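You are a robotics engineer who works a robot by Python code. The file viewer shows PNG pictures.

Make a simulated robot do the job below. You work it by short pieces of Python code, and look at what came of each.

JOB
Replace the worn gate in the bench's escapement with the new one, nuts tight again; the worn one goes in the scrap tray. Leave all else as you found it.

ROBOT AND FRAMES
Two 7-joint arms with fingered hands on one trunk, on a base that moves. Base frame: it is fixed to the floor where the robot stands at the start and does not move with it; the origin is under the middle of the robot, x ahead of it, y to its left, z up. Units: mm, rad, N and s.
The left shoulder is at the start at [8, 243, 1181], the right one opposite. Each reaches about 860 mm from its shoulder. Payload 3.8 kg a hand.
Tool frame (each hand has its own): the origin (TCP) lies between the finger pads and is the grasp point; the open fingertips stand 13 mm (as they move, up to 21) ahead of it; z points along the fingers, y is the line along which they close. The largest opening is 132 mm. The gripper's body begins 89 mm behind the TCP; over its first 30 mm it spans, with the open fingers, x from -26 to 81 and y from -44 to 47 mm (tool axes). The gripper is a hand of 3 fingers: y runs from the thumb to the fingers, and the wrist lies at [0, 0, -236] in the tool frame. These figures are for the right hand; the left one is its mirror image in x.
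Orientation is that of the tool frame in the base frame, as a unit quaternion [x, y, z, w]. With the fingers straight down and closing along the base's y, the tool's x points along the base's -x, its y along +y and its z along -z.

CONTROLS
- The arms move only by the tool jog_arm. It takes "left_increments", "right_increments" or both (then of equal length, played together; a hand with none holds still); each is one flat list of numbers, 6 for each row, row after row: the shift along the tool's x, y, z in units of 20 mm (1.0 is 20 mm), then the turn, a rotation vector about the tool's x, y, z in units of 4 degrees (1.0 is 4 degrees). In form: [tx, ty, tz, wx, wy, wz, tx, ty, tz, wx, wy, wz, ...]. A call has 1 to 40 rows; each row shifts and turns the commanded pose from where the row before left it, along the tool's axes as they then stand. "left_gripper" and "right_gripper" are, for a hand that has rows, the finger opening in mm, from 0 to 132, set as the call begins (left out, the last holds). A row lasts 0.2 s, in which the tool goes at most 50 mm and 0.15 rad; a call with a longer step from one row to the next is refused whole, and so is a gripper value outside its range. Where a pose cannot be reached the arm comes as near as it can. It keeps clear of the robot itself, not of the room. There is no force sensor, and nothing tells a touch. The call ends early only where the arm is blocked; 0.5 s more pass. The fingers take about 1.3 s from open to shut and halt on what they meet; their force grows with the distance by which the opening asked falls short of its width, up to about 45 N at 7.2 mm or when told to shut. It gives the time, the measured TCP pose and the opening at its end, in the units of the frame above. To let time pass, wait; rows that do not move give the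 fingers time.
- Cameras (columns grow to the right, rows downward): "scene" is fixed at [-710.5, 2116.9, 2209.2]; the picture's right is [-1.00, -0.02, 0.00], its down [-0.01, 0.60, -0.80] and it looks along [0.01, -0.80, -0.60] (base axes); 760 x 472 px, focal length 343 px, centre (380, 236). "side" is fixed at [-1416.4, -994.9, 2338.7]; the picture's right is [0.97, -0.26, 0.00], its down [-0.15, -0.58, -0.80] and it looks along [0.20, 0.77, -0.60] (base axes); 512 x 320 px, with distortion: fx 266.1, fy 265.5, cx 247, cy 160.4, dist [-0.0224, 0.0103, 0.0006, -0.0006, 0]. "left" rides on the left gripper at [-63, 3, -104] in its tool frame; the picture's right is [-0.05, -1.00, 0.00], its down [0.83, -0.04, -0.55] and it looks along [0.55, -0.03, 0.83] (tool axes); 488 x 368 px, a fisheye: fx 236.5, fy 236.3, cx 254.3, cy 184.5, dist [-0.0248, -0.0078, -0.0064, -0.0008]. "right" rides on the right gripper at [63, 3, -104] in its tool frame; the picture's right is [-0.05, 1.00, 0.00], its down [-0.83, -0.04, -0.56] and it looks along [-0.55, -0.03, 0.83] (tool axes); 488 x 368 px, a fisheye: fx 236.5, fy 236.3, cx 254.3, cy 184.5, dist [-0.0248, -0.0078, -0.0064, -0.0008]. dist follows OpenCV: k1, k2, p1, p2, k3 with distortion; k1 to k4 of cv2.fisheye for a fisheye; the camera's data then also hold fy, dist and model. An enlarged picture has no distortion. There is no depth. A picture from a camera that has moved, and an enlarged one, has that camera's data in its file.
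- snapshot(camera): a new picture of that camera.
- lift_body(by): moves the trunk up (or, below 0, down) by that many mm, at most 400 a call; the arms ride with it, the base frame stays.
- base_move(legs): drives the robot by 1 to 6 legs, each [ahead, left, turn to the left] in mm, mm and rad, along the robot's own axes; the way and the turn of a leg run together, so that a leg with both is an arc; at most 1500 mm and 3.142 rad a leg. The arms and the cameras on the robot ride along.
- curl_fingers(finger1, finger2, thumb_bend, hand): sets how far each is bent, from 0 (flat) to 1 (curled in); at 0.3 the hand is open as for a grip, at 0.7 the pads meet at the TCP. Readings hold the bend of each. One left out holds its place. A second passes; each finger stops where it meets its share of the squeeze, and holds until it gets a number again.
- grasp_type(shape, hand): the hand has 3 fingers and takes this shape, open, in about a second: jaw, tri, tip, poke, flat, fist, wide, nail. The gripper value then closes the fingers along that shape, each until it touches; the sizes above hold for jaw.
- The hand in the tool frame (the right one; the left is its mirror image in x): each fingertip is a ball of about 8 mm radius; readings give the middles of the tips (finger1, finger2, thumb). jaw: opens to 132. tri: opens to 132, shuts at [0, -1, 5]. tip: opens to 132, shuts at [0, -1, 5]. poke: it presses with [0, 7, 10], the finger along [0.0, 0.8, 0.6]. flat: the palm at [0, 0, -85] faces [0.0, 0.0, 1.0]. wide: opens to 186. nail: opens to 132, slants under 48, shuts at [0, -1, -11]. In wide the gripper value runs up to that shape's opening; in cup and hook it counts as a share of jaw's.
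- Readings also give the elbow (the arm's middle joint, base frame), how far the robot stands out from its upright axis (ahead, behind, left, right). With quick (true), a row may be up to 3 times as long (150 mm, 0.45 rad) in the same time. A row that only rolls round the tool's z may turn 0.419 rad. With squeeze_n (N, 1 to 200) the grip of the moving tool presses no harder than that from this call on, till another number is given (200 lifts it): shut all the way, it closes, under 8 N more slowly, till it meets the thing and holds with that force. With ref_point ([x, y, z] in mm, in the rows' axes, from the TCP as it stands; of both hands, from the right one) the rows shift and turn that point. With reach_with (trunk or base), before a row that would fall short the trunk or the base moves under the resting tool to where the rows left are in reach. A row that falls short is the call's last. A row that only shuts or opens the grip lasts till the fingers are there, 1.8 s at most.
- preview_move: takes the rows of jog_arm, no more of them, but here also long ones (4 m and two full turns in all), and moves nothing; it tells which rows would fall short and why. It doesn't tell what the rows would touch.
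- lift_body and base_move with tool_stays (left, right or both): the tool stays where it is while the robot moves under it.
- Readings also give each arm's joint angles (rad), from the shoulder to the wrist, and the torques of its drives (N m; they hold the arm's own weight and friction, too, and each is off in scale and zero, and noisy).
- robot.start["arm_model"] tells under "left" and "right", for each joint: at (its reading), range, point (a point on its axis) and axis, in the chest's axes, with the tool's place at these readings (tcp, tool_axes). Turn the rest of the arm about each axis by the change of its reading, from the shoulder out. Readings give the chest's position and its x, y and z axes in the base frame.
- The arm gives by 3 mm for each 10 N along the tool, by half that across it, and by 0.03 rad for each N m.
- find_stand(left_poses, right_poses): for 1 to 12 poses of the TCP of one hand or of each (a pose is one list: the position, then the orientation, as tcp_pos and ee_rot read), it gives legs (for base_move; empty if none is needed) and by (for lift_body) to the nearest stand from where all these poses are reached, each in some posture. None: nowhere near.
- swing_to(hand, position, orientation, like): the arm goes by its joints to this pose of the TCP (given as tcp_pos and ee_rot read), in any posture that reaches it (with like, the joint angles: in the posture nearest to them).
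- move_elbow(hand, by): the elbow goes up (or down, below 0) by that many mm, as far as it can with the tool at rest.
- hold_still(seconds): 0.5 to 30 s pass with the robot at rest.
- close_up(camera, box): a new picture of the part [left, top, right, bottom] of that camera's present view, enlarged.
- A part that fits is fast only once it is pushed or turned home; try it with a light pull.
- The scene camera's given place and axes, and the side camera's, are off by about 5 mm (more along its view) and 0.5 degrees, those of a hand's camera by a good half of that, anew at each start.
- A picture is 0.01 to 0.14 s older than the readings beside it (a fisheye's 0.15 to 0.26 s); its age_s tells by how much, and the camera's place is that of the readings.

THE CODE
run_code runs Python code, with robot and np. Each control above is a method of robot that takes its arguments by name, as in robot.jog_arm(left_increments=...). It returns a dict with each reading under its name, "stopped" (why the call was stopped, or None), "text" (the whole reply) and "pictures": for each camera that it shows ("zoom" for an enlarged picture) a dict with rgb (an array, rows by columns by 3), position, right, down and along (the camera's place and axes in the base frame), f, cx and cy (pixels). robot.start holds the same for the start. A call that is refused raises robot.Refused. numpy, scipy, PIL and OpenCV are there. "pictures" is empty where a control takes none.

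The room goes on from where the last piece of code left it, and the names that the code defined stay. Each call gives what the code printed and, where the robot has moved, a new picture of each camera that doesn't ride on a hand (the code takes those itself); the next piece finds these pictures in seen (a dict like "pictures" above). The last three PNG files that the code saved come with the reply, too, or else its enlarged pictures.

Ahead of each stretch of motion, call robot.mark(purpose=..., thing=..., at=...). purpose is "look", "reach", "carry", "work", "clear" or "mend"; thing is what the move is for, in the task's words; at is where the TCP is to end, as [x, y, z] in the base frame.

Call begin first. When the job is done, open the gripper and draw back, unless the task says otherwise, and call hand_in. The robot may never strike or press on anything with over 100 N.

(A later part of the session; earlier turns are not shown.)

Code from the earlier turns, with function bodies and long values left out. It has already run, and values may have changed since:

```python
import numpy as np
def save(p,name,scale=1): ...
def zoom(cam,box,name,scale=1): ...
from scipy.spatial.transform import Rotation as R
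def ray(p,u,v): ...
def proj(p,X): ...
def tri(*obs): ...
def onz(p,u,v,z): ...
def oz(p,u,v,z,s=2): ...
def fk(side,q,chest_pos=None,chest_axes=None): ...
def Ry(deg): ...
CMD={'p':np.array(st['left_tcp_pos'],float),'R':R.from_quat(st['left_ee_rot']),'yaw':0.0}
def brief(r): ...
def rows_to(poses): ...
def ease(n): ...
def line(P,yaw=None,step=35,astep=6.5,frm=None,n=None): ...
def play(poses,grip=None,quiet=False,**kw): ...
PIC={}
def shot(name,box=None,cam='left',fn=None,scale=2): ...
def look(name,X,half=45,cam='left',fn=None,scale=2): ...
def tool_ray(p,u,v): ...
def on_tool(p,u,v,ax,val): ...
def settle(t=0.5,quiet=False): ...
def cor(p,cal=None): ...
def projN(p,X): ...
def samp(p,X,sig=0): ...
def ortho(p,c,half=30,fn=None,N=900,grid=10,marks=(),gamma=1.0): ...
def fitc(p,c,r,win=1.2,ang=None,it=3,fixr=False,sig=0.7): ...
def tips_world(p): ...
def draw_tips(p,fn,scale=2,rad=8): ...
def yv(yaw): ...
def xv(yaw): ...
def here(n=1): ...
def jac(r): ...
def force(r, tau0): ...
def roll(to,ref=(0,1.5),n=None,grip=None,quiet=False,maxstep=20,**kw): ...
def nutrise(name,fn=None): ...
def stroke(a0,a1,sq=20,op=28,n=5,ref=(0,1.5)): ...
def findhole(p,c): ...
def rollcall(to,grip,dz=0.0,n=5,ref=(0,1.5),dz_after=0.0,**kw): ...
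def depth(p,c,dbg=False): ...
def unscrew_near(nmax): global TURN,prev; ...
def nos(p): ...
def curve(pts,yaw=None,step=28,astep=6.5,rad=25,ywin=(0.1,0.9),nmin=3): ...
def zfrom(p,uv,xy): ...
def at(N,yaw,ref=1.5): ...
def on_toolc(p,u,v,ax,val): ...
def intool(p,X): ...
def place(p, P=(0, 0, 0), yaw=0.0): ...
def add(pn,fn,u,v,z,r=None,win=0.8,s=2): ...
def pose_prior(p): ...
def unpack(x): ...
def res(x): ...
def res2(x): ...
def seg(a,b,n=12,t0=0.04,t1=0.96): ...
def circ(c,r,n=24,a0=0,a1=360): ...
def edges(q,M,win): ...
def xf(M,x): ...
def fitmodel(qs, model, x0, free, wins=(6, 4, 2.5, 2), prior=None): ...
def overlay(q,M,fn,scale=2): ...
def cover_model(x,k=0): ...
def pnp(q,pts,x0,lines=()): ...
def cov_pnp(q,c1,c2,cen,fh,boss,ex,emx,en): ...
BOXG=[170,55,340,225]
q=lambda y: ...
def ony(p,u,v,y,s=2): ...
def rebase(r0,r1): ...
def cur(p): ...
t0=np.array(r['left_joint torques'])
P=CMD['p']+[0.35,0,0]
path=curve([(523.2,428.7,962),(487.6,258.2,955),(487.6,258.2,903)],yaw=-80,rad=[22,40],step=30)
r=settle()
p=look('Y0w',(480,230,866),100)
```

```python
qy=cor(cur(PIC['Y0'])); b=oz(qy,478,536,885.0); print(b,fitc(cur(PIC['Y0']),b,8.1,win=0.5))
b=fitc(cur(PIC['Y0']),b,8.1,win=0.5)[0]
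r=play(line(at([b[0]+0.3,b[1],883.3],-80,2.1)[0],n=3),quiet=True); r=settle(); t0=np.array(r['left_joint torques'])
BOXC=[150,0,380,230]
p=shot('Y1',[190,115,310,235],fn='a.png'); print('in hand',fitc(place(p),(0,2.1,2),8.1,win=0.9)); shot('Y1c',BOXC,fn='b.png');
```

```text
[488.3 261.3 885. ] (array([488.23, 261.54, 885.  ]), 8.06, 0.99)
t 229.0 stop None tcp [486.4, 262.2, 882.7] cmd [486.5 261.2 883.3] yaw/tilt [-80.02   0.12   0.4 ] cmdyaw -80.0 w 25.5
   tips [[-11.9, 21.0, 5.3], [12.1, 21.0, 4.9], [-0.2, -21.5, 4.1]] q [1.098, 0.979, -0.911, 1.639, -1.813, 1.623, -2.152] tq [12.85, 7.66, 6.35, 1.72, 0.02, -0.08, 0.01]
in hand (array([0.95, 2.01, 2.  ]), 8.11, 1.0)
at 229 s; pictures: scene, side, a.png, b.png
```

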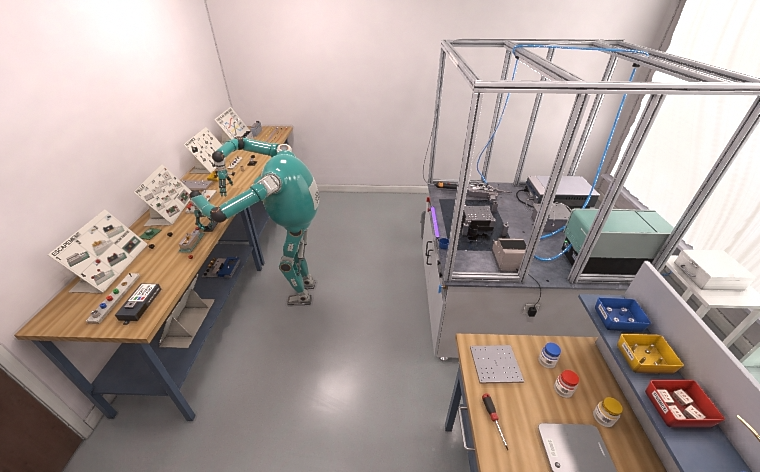

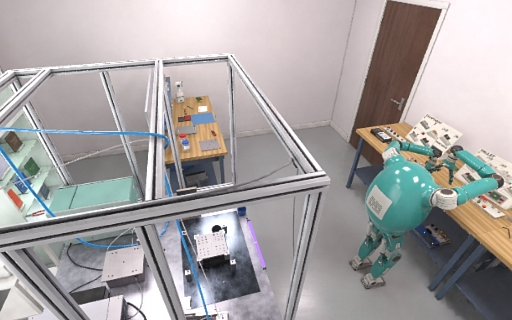

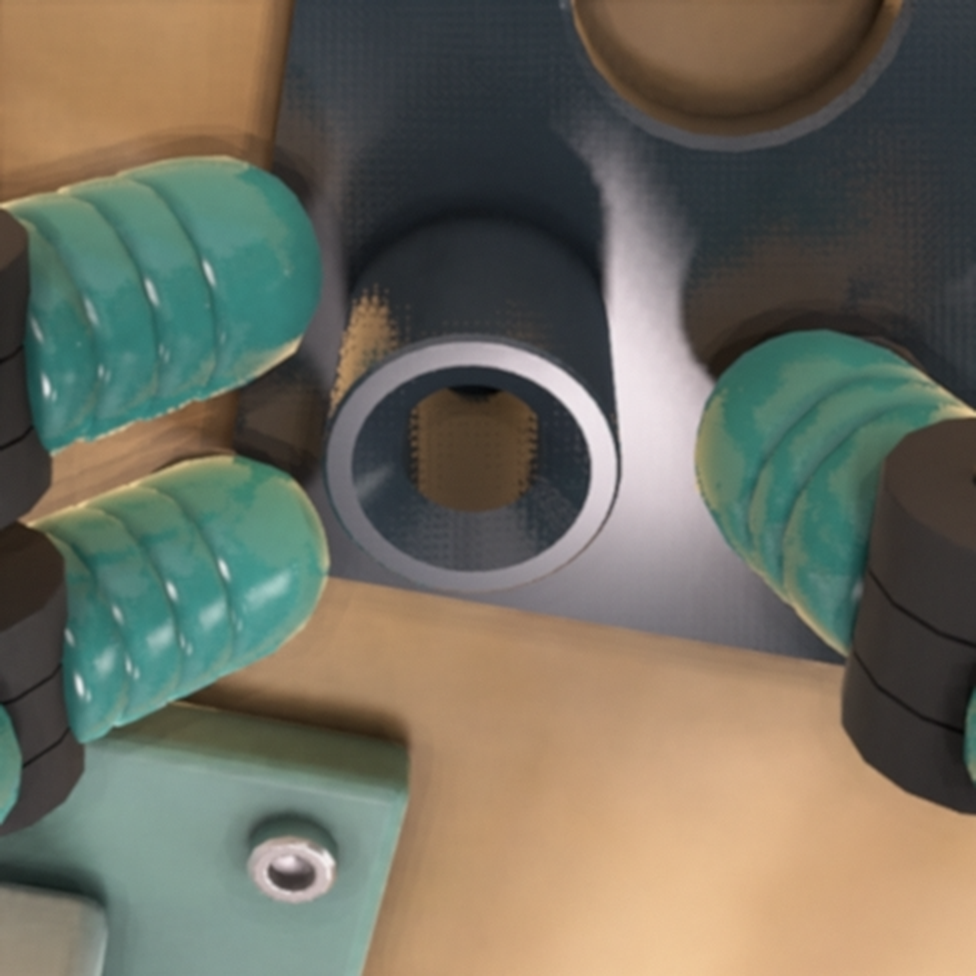

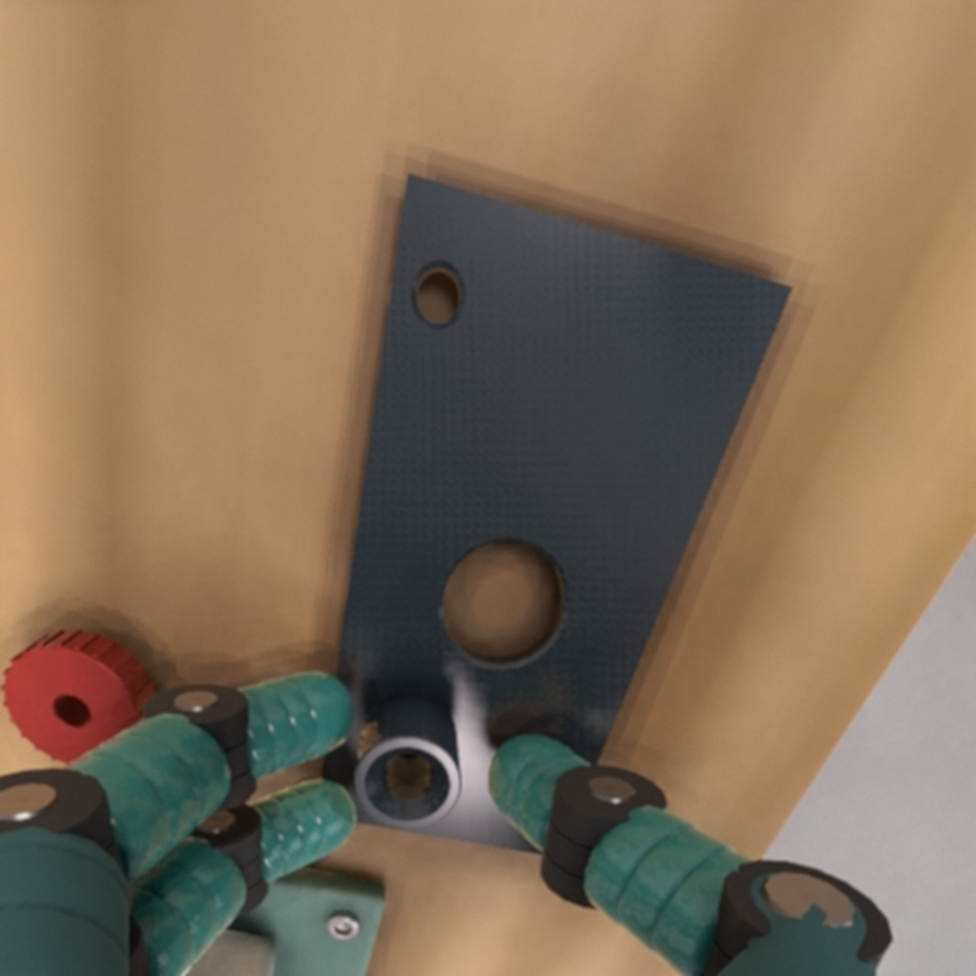

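```python
robot.mark(purpose='carry',thing='cover onto the studs',at=[537,458,932])
r=play(here(),grip=8.5,squeeze_n=35); print('F',force(r,t0))
r=play(curve([(486.5,261.2,965),(492,290,966)],rad=[25],step=22),quiet=True); r=settle()
shot('Y2c',BOXC,fn='b.png'); look('S20',(485,260,945),16,cam='scene',fn='c.png');
```

```text
t 230.3 stop None tcp [486.5, 262.3, 882.8] cmd [486.5 261.2 883.3] yaw/tilt [-80.02   0.12   0.4 ] cmdyaw -80.0 w 11.9
   tips [[-11.8, 13.3, 4.8], [12.9, 9.9, 4.3], [0.5, -13.6, 2.7]] q [1.098, 0.979, -0.911, 1.639, -1.813, 1.623, -2.152] tq [12.83, 7.35, 6.45, 1.76, 0.04, -0.07, 0.02]
F [-0.1 -0.1  0.2]
t 232.4 stop None tcp [490.6, 291.4, 964.9] cmd [492. 290. 966.] yaw/tilt [-80.02   0.12   0.4 ] cmdyaw -80.0 w 12.0
   tips [[-11.8, 13.3, 4.8], [11.6, 11.3, 3.9], [0.5, -13.6, 2.7]] q [1.185, 1.065, -0.817, 1.634, -1.703, 1.761, -2.206] tq [13.38, 6.94, 6.5, 1.31, 0.01, -0.08, 0.0]
at 232 s; pictures: scene, side, b.png, c.png
```

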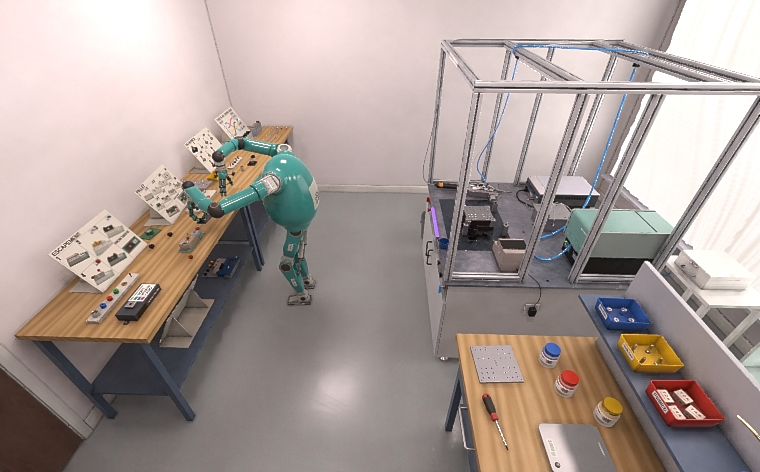

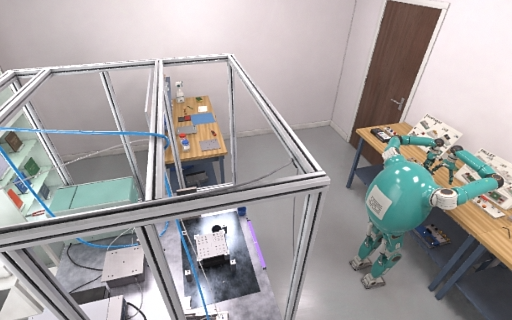

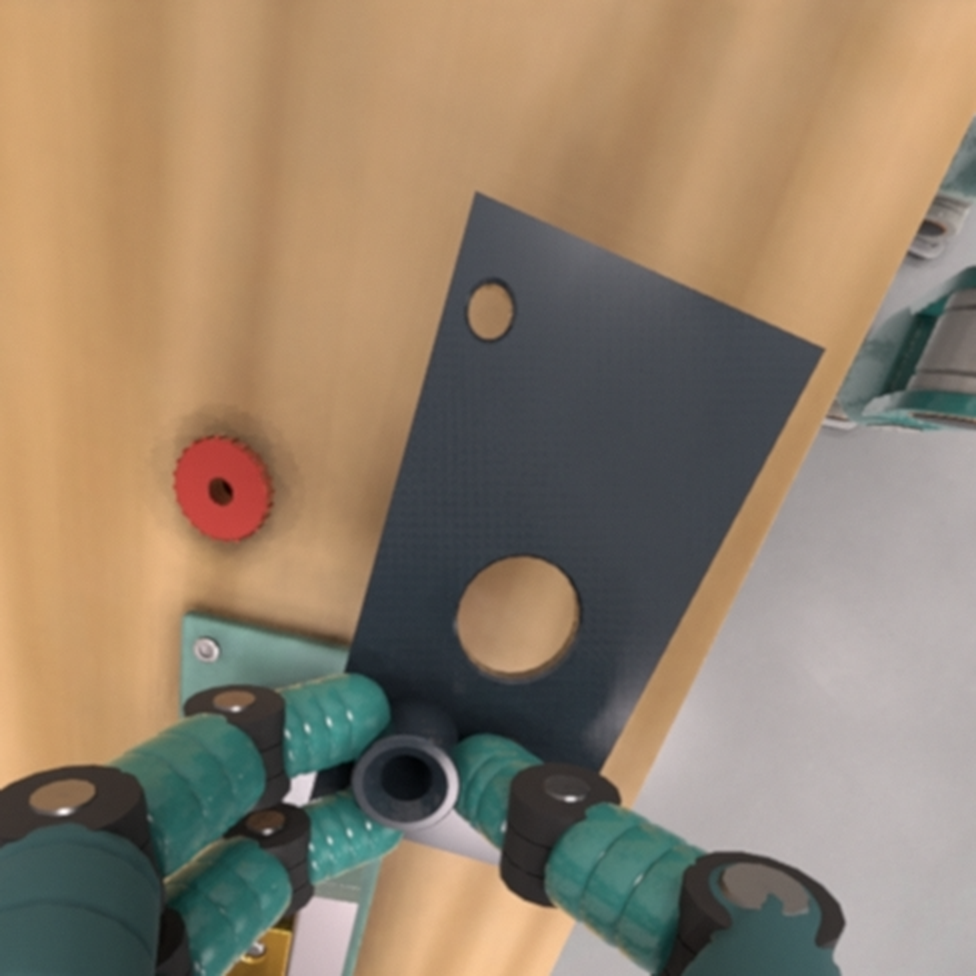

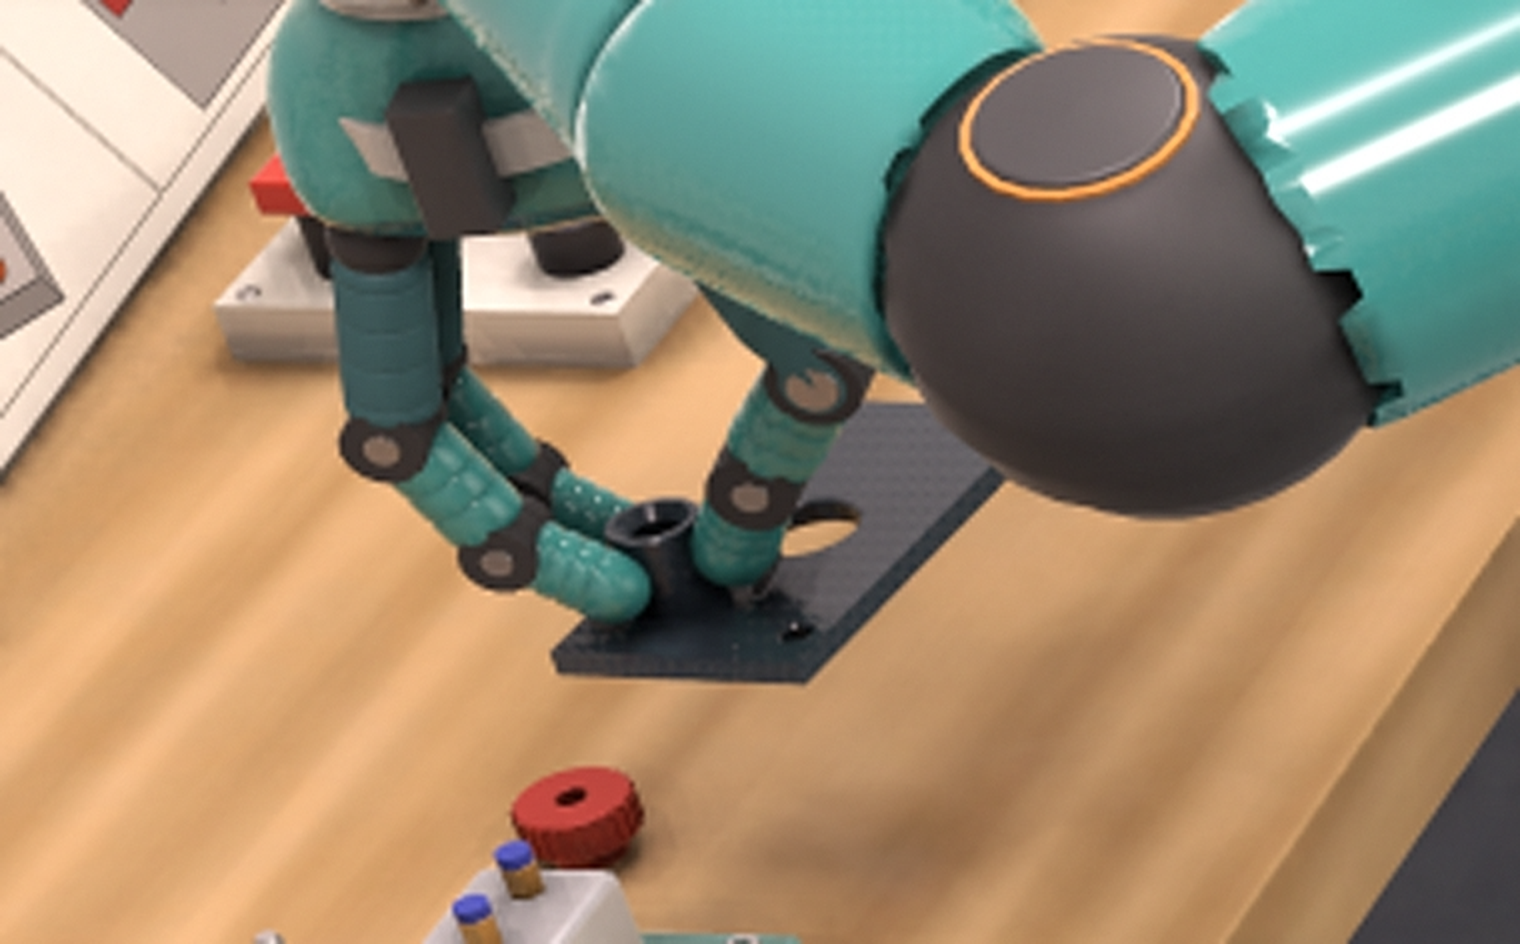

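```python
qa=cor(place(PIC['Y1c'],yaw=-80)); qb=cor(place(PIC['Y2c'],yaw=-80))
def cover_model(x,k=0):
    W,L,rc,hx,hy,rh,bx,by,bz,rb=x[6:16]
    return np.vstack([seg((W,-L,0),(-W,-L,0),24),seg((W,-L,0),(W,L,0),24,t1=0.6),seg((-W,-L,0),(-W,L,0),28,t1=0.78),seg((W,L,0),(-W,L,0),8,0.42,0.72),
      circ((0,0,0),rc,18,200,340),circ((bx,by,bz),rb,24)])
print([oz(qa,*uv,-16.5).tolist() for uv in[(408,174),(791,288),(504,604),(438,294)]],oz(qa,408,782,2))
c=oz(qa,504,604,-16.5)
x0=[c[0],c[1],-16.5,0,0,0.5, 29,53.5,11.5,22,-42,3.5,12,31,18.5,8.1]
xa,sd,ok=fitmodel([qa],cover_model,x0,[0,1,5,6,7,8,12,13],wins=(4,3,2,1.5)); print(xa,sd,ok)
overlay(qa,xf(cover_model(xa),xa),'a.png')
Ra=R.from_rotvec(np.radians(xa[3:6])); print('far hole in cover',Ra.inv().apply(oz(qa,438,294,-16.5)-xa[:3]))
W,L=xa[6:8]
x1,e=pnp(qb,[((W,-L,0),(476,192)),((-W,-L,0),(825,349)),((0,0,0),(518,621)),((22,-42,0),(490,310)),(xa[12:15],(404,783))],[xa[0],xa[1],-16.5,0,0,-4],
   [((W,-L,0),(W,L,0),(346,670)),((-W,-L,0),(-W,L,0),(601,771)),((W,L,0),(-W,L,0),(480,859))]); print(x1,e)
xb,sd,ok=fitmodel([qb],cover_model,np.r_[x1,xa[6:]],range(6),wins=(3,2,1.5)); print(xb[:6],sd[:6],ok)
overlay(qb,xf(cover_model(xb),xb),'b.png')
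```

```text
[[20.1, -85.6, -16.5], [-37.9, -86.1, -16.5], [-9.4, -32.4, -16.5], [13.1, -74.0, -16.5]] [ 2.2 -1.3  2. ]
[ -9.482 -31.758 -16.5     0.      0.      0.587  29.124  54.254  12.227  22.    -42.      3.5    11.957  31.184  18.5     8.1  ] [0.023 0.039 0.    0.    0.    0.04  0.02  0.039 0.049 0.    0.    0.    0.105 0.099 0.    0.   ] 0.97
far hole in cover [ 22.147 -42.471   0.   ]
[-13.037 -29.917 -17.176   2.31    2.565  -5.75 ] 2.6
[-13.053 -29.711 -16.622   2.041   1.694  -5.734] [0.025 0.028 0.067 0.128 0.107 0.038] 0.87
at 232 s; pictures: a.png, b.png
```

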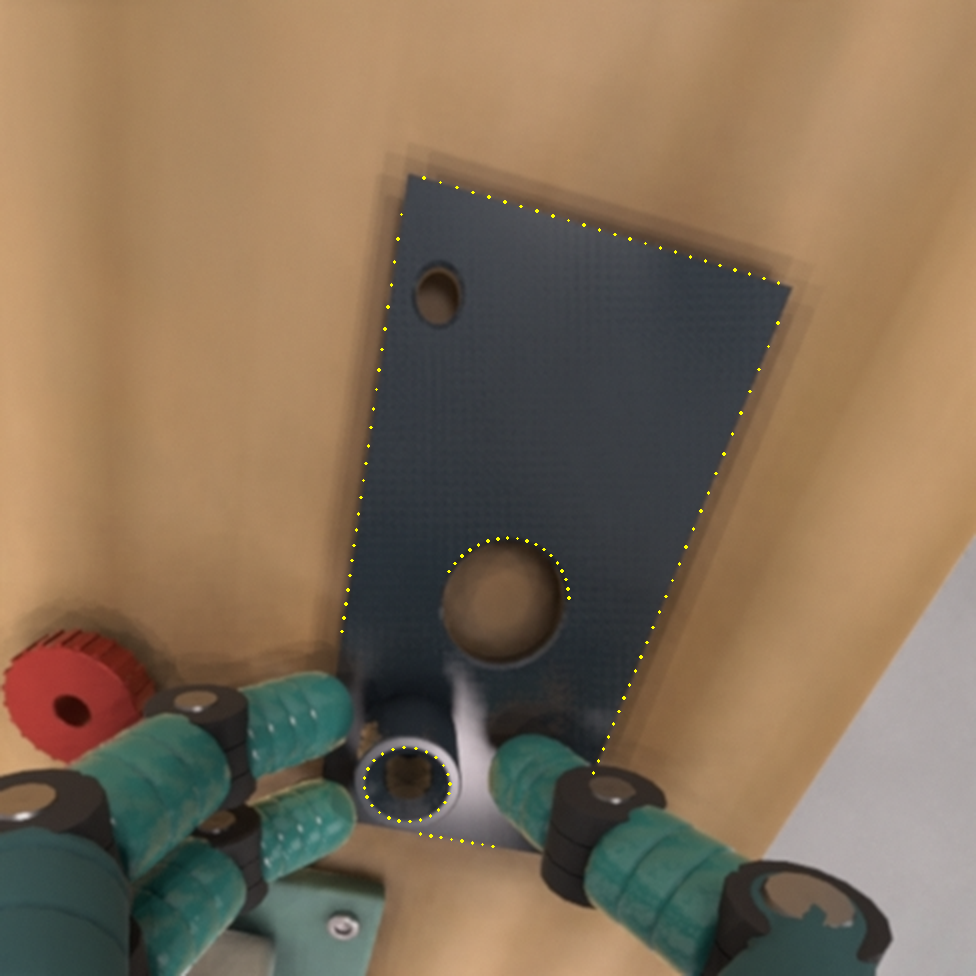

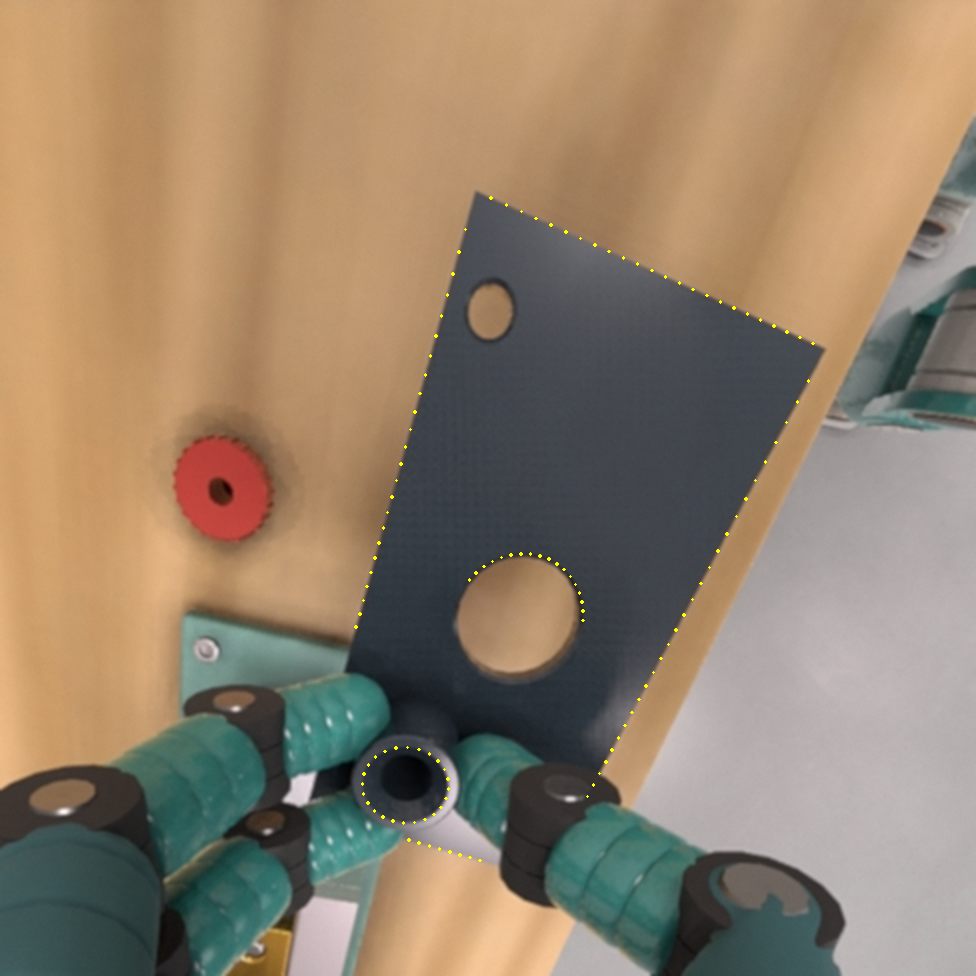

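```python
path=curve([(537.35,458.7,970),(537.35,458.7,954)],yaw=-75.3,rad=[12],step=24)
print(len(path),robot.preview_move(left_increments=rows_to(path))['text'])
r=play(path,quiet=True); r=settle(); t0=np.array(r['left_joint torques'])
shot('Z0c',BOXC,fn='a.png'); look('Z0h',(548,385.5,930),30,fn='b.png'); look('S21',(527,430,925),12,cam='scene',fn='c.png');
```

```text
10 every row is in reach
left fingertips at the last pose, as now bent (base frame): [[553.0, 451.0, 948.0], [544.0, 474.0, 950.0], [524.0, 456.0, 951.0]]
t 235.2 stop None tcp [536.9, 459.1, 954.6] cmd [537.4 458.7 954. ] yaw/tilt [-75.3    0.11   0.23] cmdyaw -75.3 w 11.7
   tips [[-11.8, 13.3, 4.8], [11.6, 11.3, 3.9], [0.5, -13.6, 2.7]] q [1.176, 1.159, -0.826, 1.148, -1.723, 1.677, -2.681] tq [13.29, 9.89, 5.94, 1.39, 0.03, -0.08, 0.01]
at 235 s; pictures: scene, side, a.png, b.png, c.png
```

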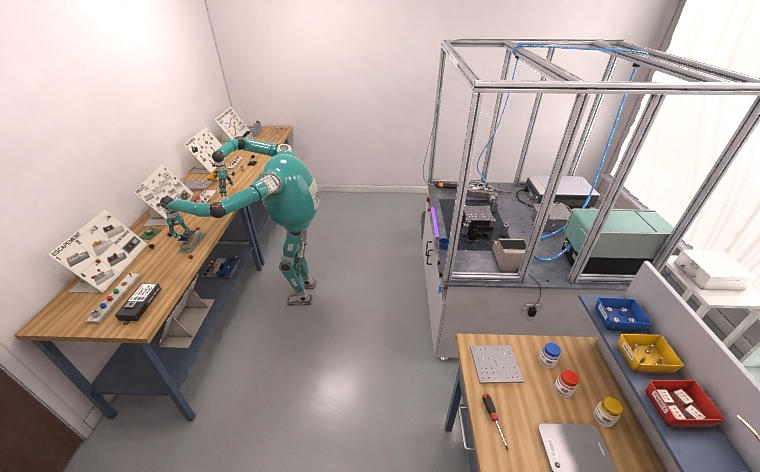

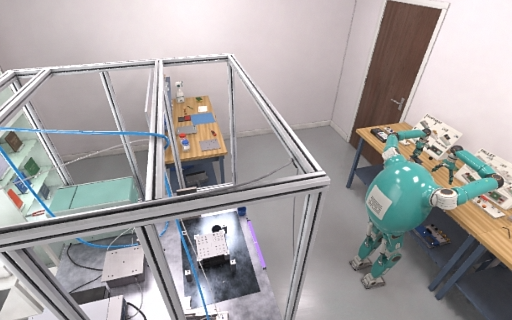

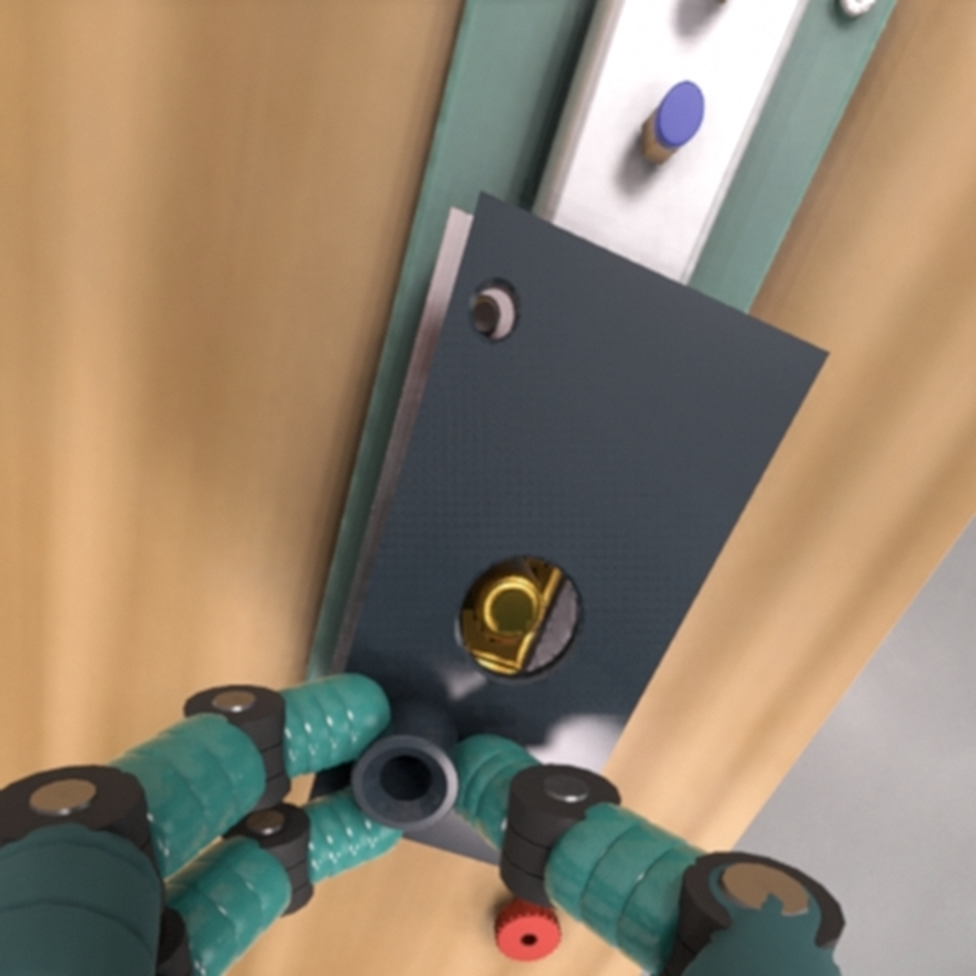

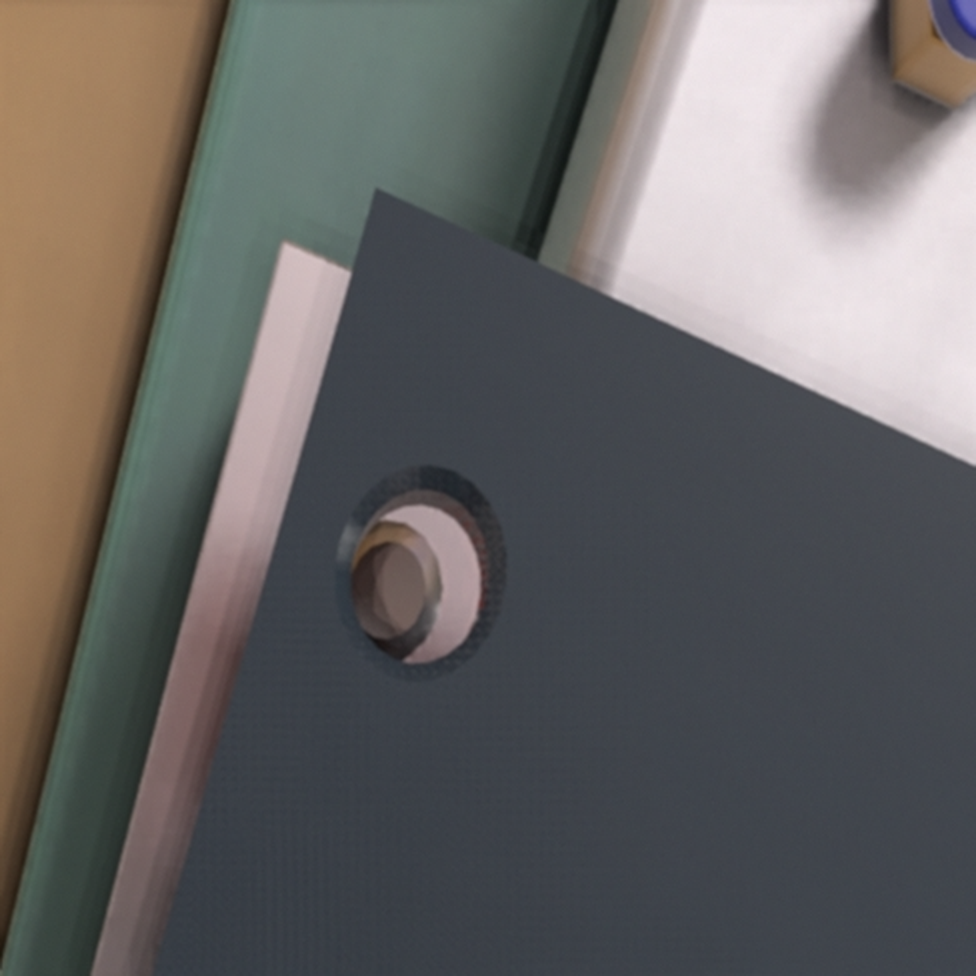

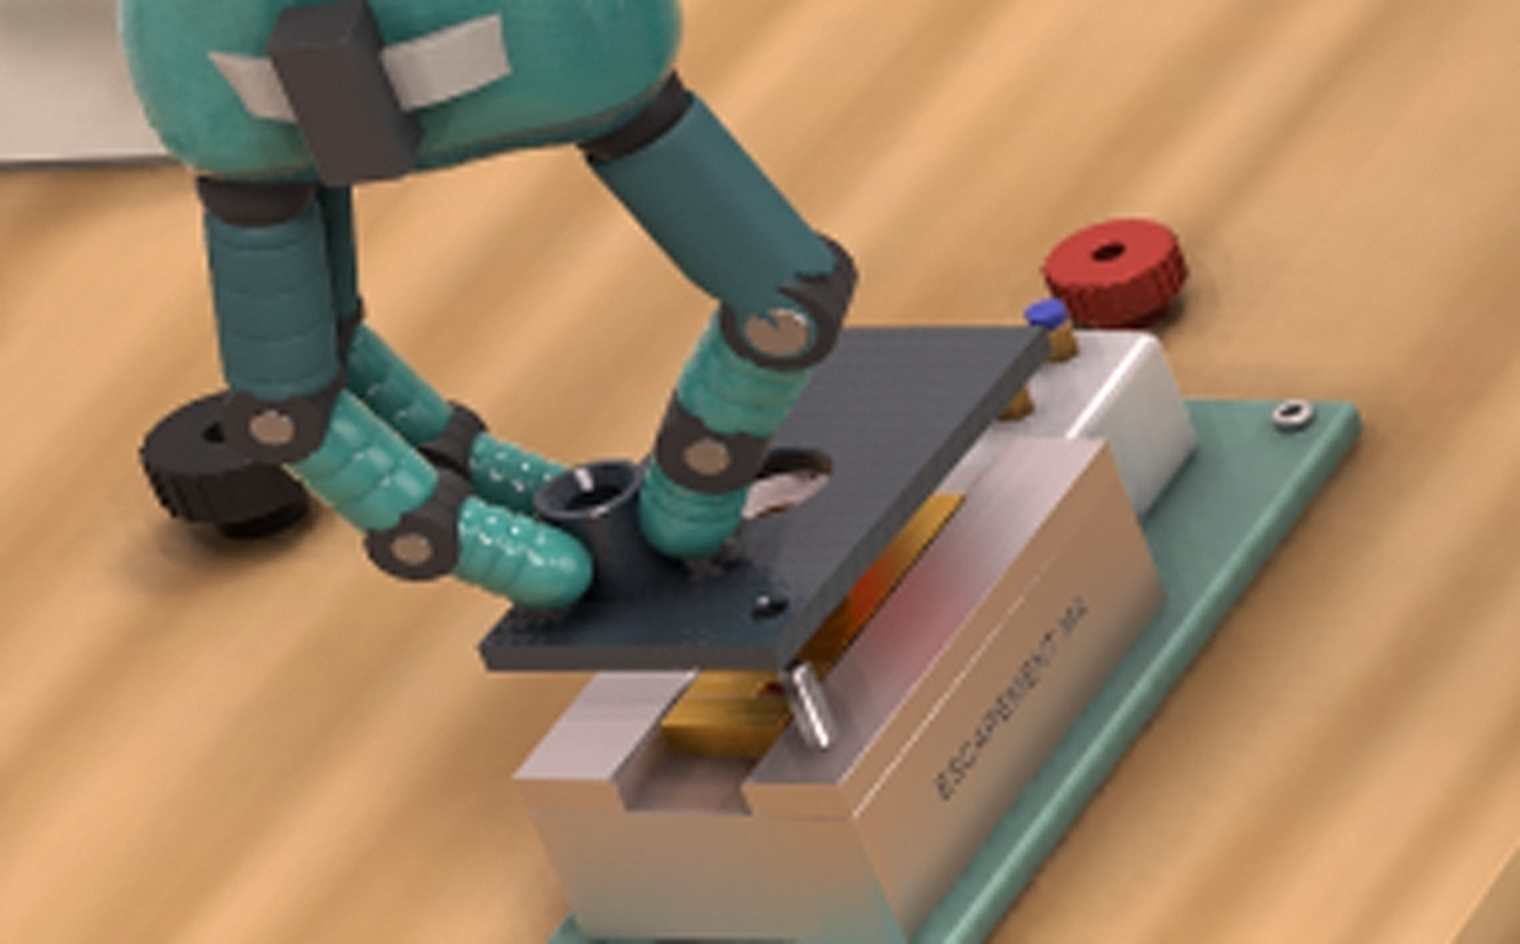

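```python
def cover_vs_block(name,hname,studpx,cornerpx,edgepx,knobpx,x0):
    P=CMD['p']+[-0.4,0,-0.5]
    q=cor(place(PIC[name],P,CMD['yaw'])); qh=cor(place(PIC[hname],P,CMD['yaw']))
    def m(x,k=0):
        W,L,rc,hx,hy,rh,bx,by,bz,rb=x[6:16]
        return np.vstack([seg((W,-L,0),(-W,-L,0),24),seg((W,-L,0),(W,L,0),24,t1=0.45),seg((-W,-L,0),(-W,L,0),28,t1=0.78),seg((W,L,0),(-W,L,0),8,0.42,0.72),circ((bx,by,bz),rb,24)])
    x,sd,ok=fitmodel([q],m,x0,range(6),wins=(4,3,2,1.5)); Rm=R.from_rotvec(np.radians(x[3:6]))
    print('cover',x[:6],ok,'far hole bottom',Rm.apply([22.1,-42.4,-6])+x[:3],'near hole bottom',Rm.apply([-22.1,42.4,-6])+x[:3])
    overlay(q,xf(m(x),x),'a.png')
    c=oz(qh,*cornerpx,910); e=oz(q,*edgepx,910)
    print('stud',oz(qh,*studpx,926),'corner',c,'edge',e,'dir',np.degrees(np.arctan2(-(e[0]-c[0]),e[1]-c[1])),'knob',oz(q,*knobpx,928))
    return x,q,qh
xz,q,qh=cover_vs_block('Z0c','Z0h',(391,593),(285,241),(329,676),(511,606),np.r_[526.2,428.2,936.9,2,1.7,-1.4,xa[6:]])
print('hole top',oz(qh,421,573,934.7),'hole bottom',oz(qh,416,584,928.7))
print('fitting',oz(q,680,114,908.3),'base edge',oz(q,466,0,870.5),oz(q,304,675,870.5))
```

```text
cover [526.201 428.066 937.008   1.613   1.934  -1.509] 0.99 far hole bottom [546.945 385.298 929.086] near hole bottom [505.057 471.177 932.942]
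stud [547.9 385.6 926. ] corner [557.7 371.9 910. ] edge [559.2 460.6 910. ] dir -0.9688328969428015 knob [527.  427.7 928. ]
hole top [547.2 385.2 934.7] hole bottom [547.  385.1 928.7]
fitting [525.6 349.8 908.3] base edge [565.1 336.8 870.5] [567.7 479.2 870.5]
at 235 s; pictures: a.png
```

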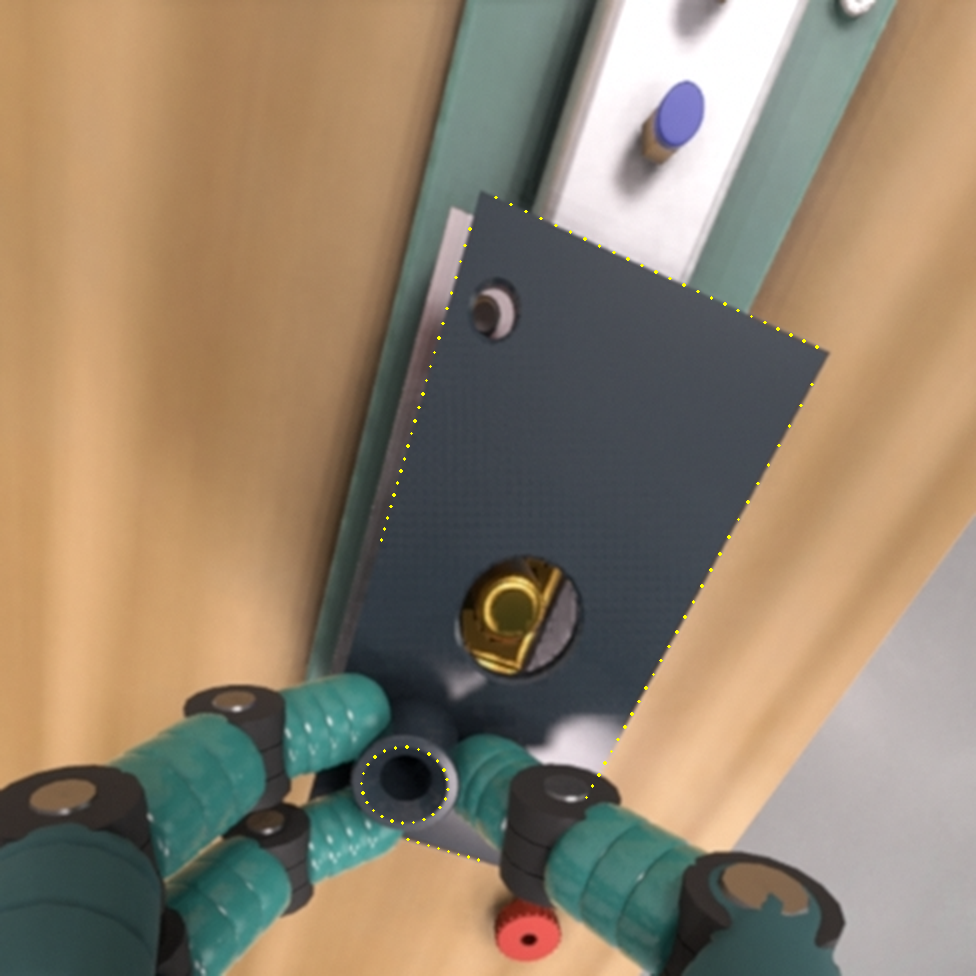

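```python
P=np.array([537.45,458.9,954.0]); Y=-74.75
r=play([(P+[0,0,dz],Y) for dz in(-0.7,-2,-4,-6.5,-9,-11)],quiet=True); r=settle(); print('F',force(r,t0))
shot('Z1c',BOXC,fn='a.png'); look('S22',(527,430,925),12,cam='scene',fn='c.png');
```

```text
t 237.2 stop None tcp [536.2, 458.9, 942.4] cmd [537.4 458.9 943. ] yaw/tilt [-74.73   0.13   0.39] cmdyaw -74.8 w 11.3
   tips [[-11.8, 13.3, 4.8], [11.1, 11.1, 5.5], [0.5, -13.6, 2.7]] q [1.161, 1.15, -0.831, 1.145, -1.728, 1.656, -2.674] tq [13.66, 9.98, 5.85, 1.43, 0.02, -0.09, 0.01]
F [0.  0.  0.1]
at 237 s; pictures: scene, side, a.png, c.png
```

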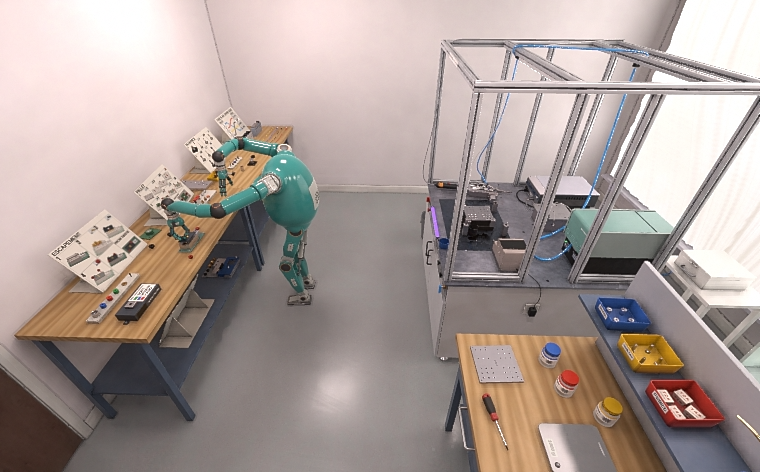

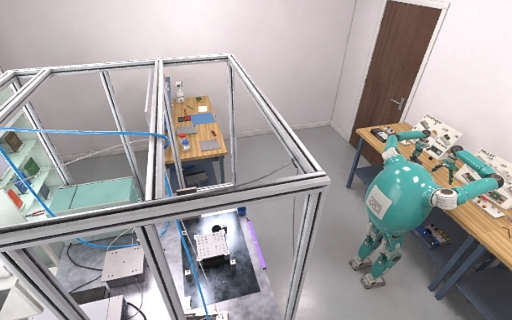

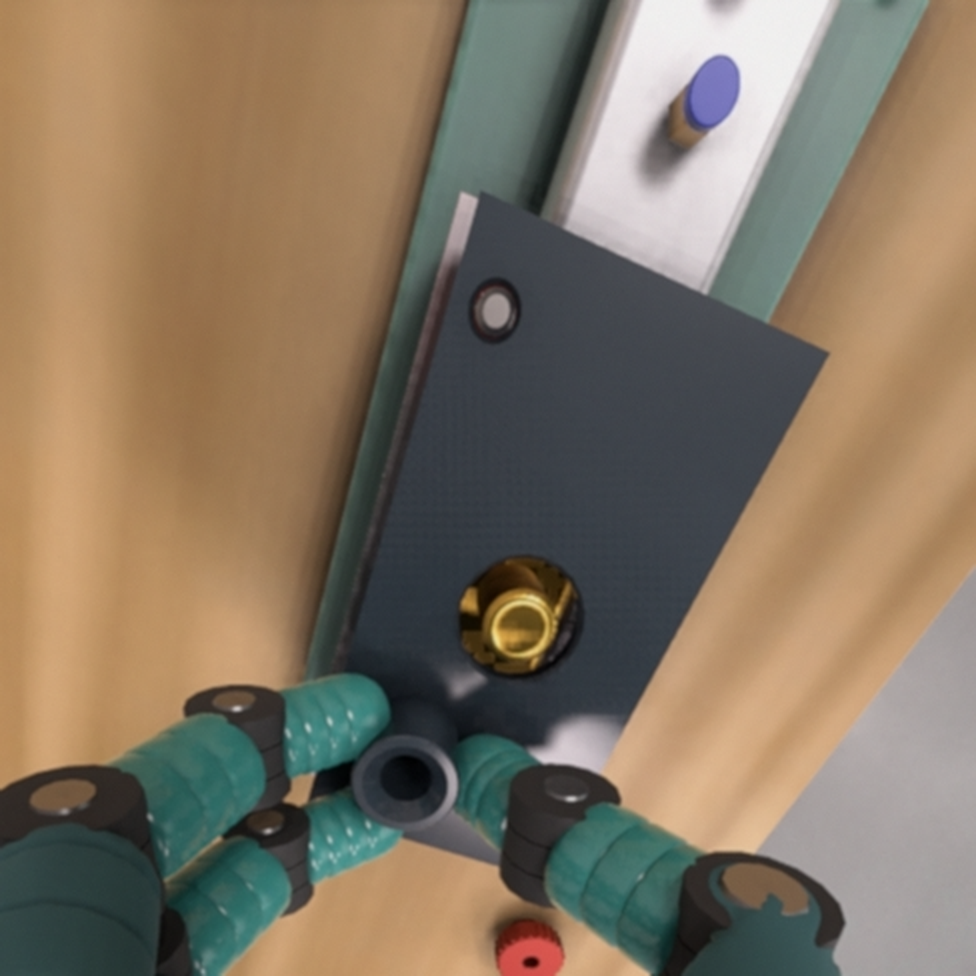

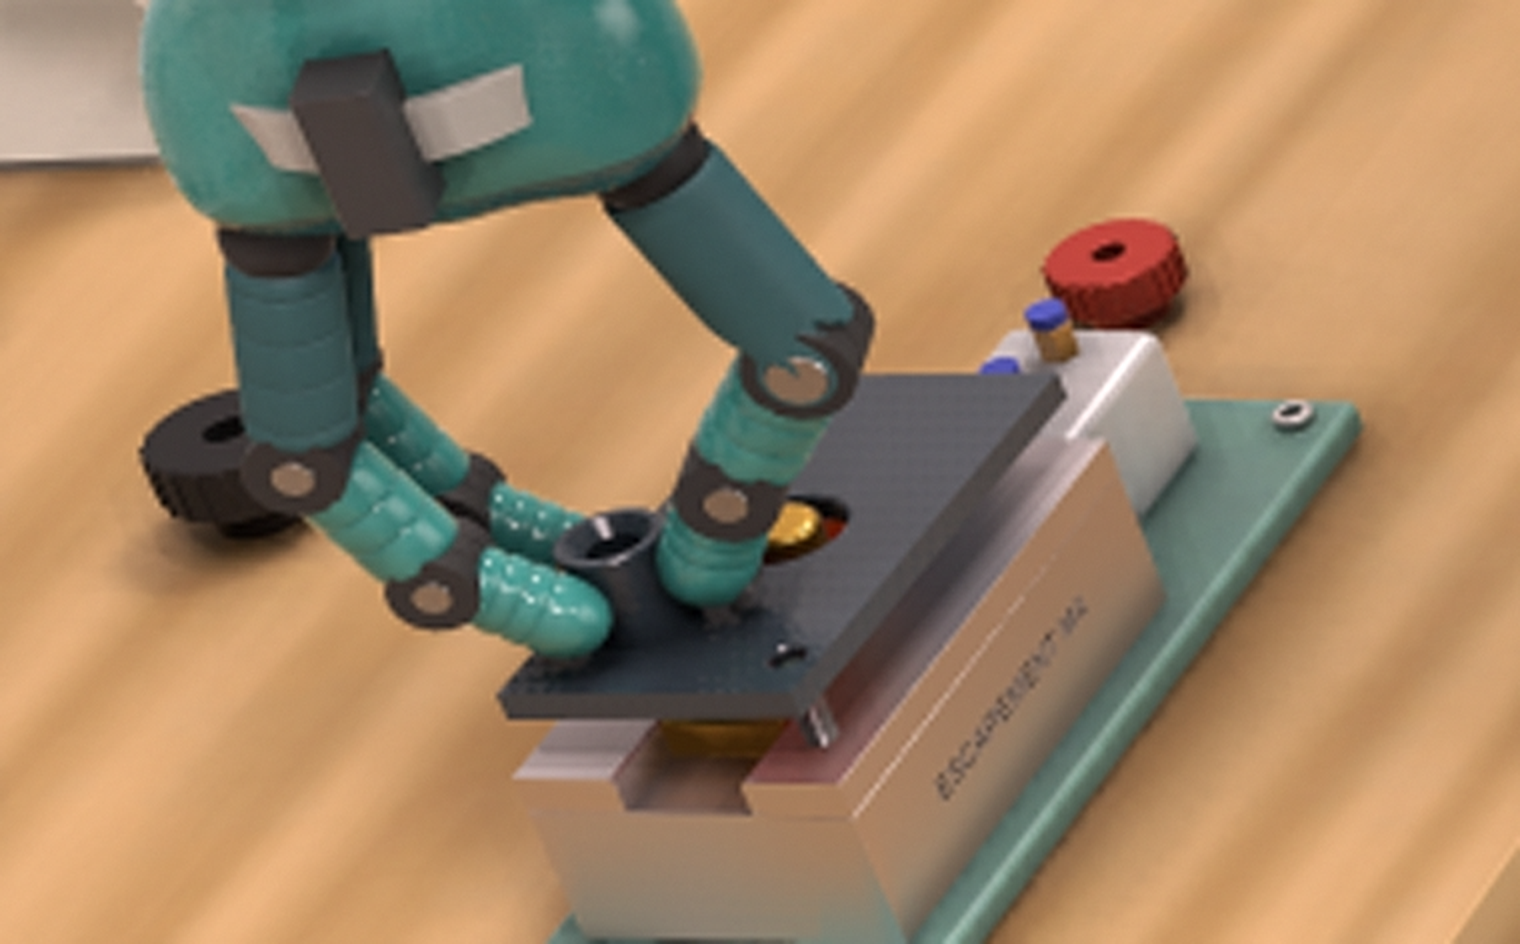

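```python
P=CMD['p'].copy()
r=play([(P+[0,0,dz],Y) for dz in(-3,-6.5,-9,-11)],quiet=True); r=settle(); print('F',force(r,t0))
shot('Z2c',BOXC,fn='a.png'); look('S23',(527,430,925),12,cam='scene',fn='c.png');
```

```text
t 239.0 stop None tcp [536.8, 459.1, 932.2] cmd [537.4 458.9 932. ] yaw/tilt [-74.73   0.13   0.39] cmdyaw -74.8 w 11.3
   tips [[-11.8, 13.3, 4.8], [12.4, 10.7, 3.9], [0.1, -13.4, 4.0]] q [1.145, 1.143, -0.836, 1.141, -1.733, 1.635, -2.674] tq [13.51, 9.84, 5.82, 1.26, 0.01, -0.13, 0.01]
F [ 0.2  0.1 -0.2]
at 239 s; pictures: scene, side, a.png, c.png
```

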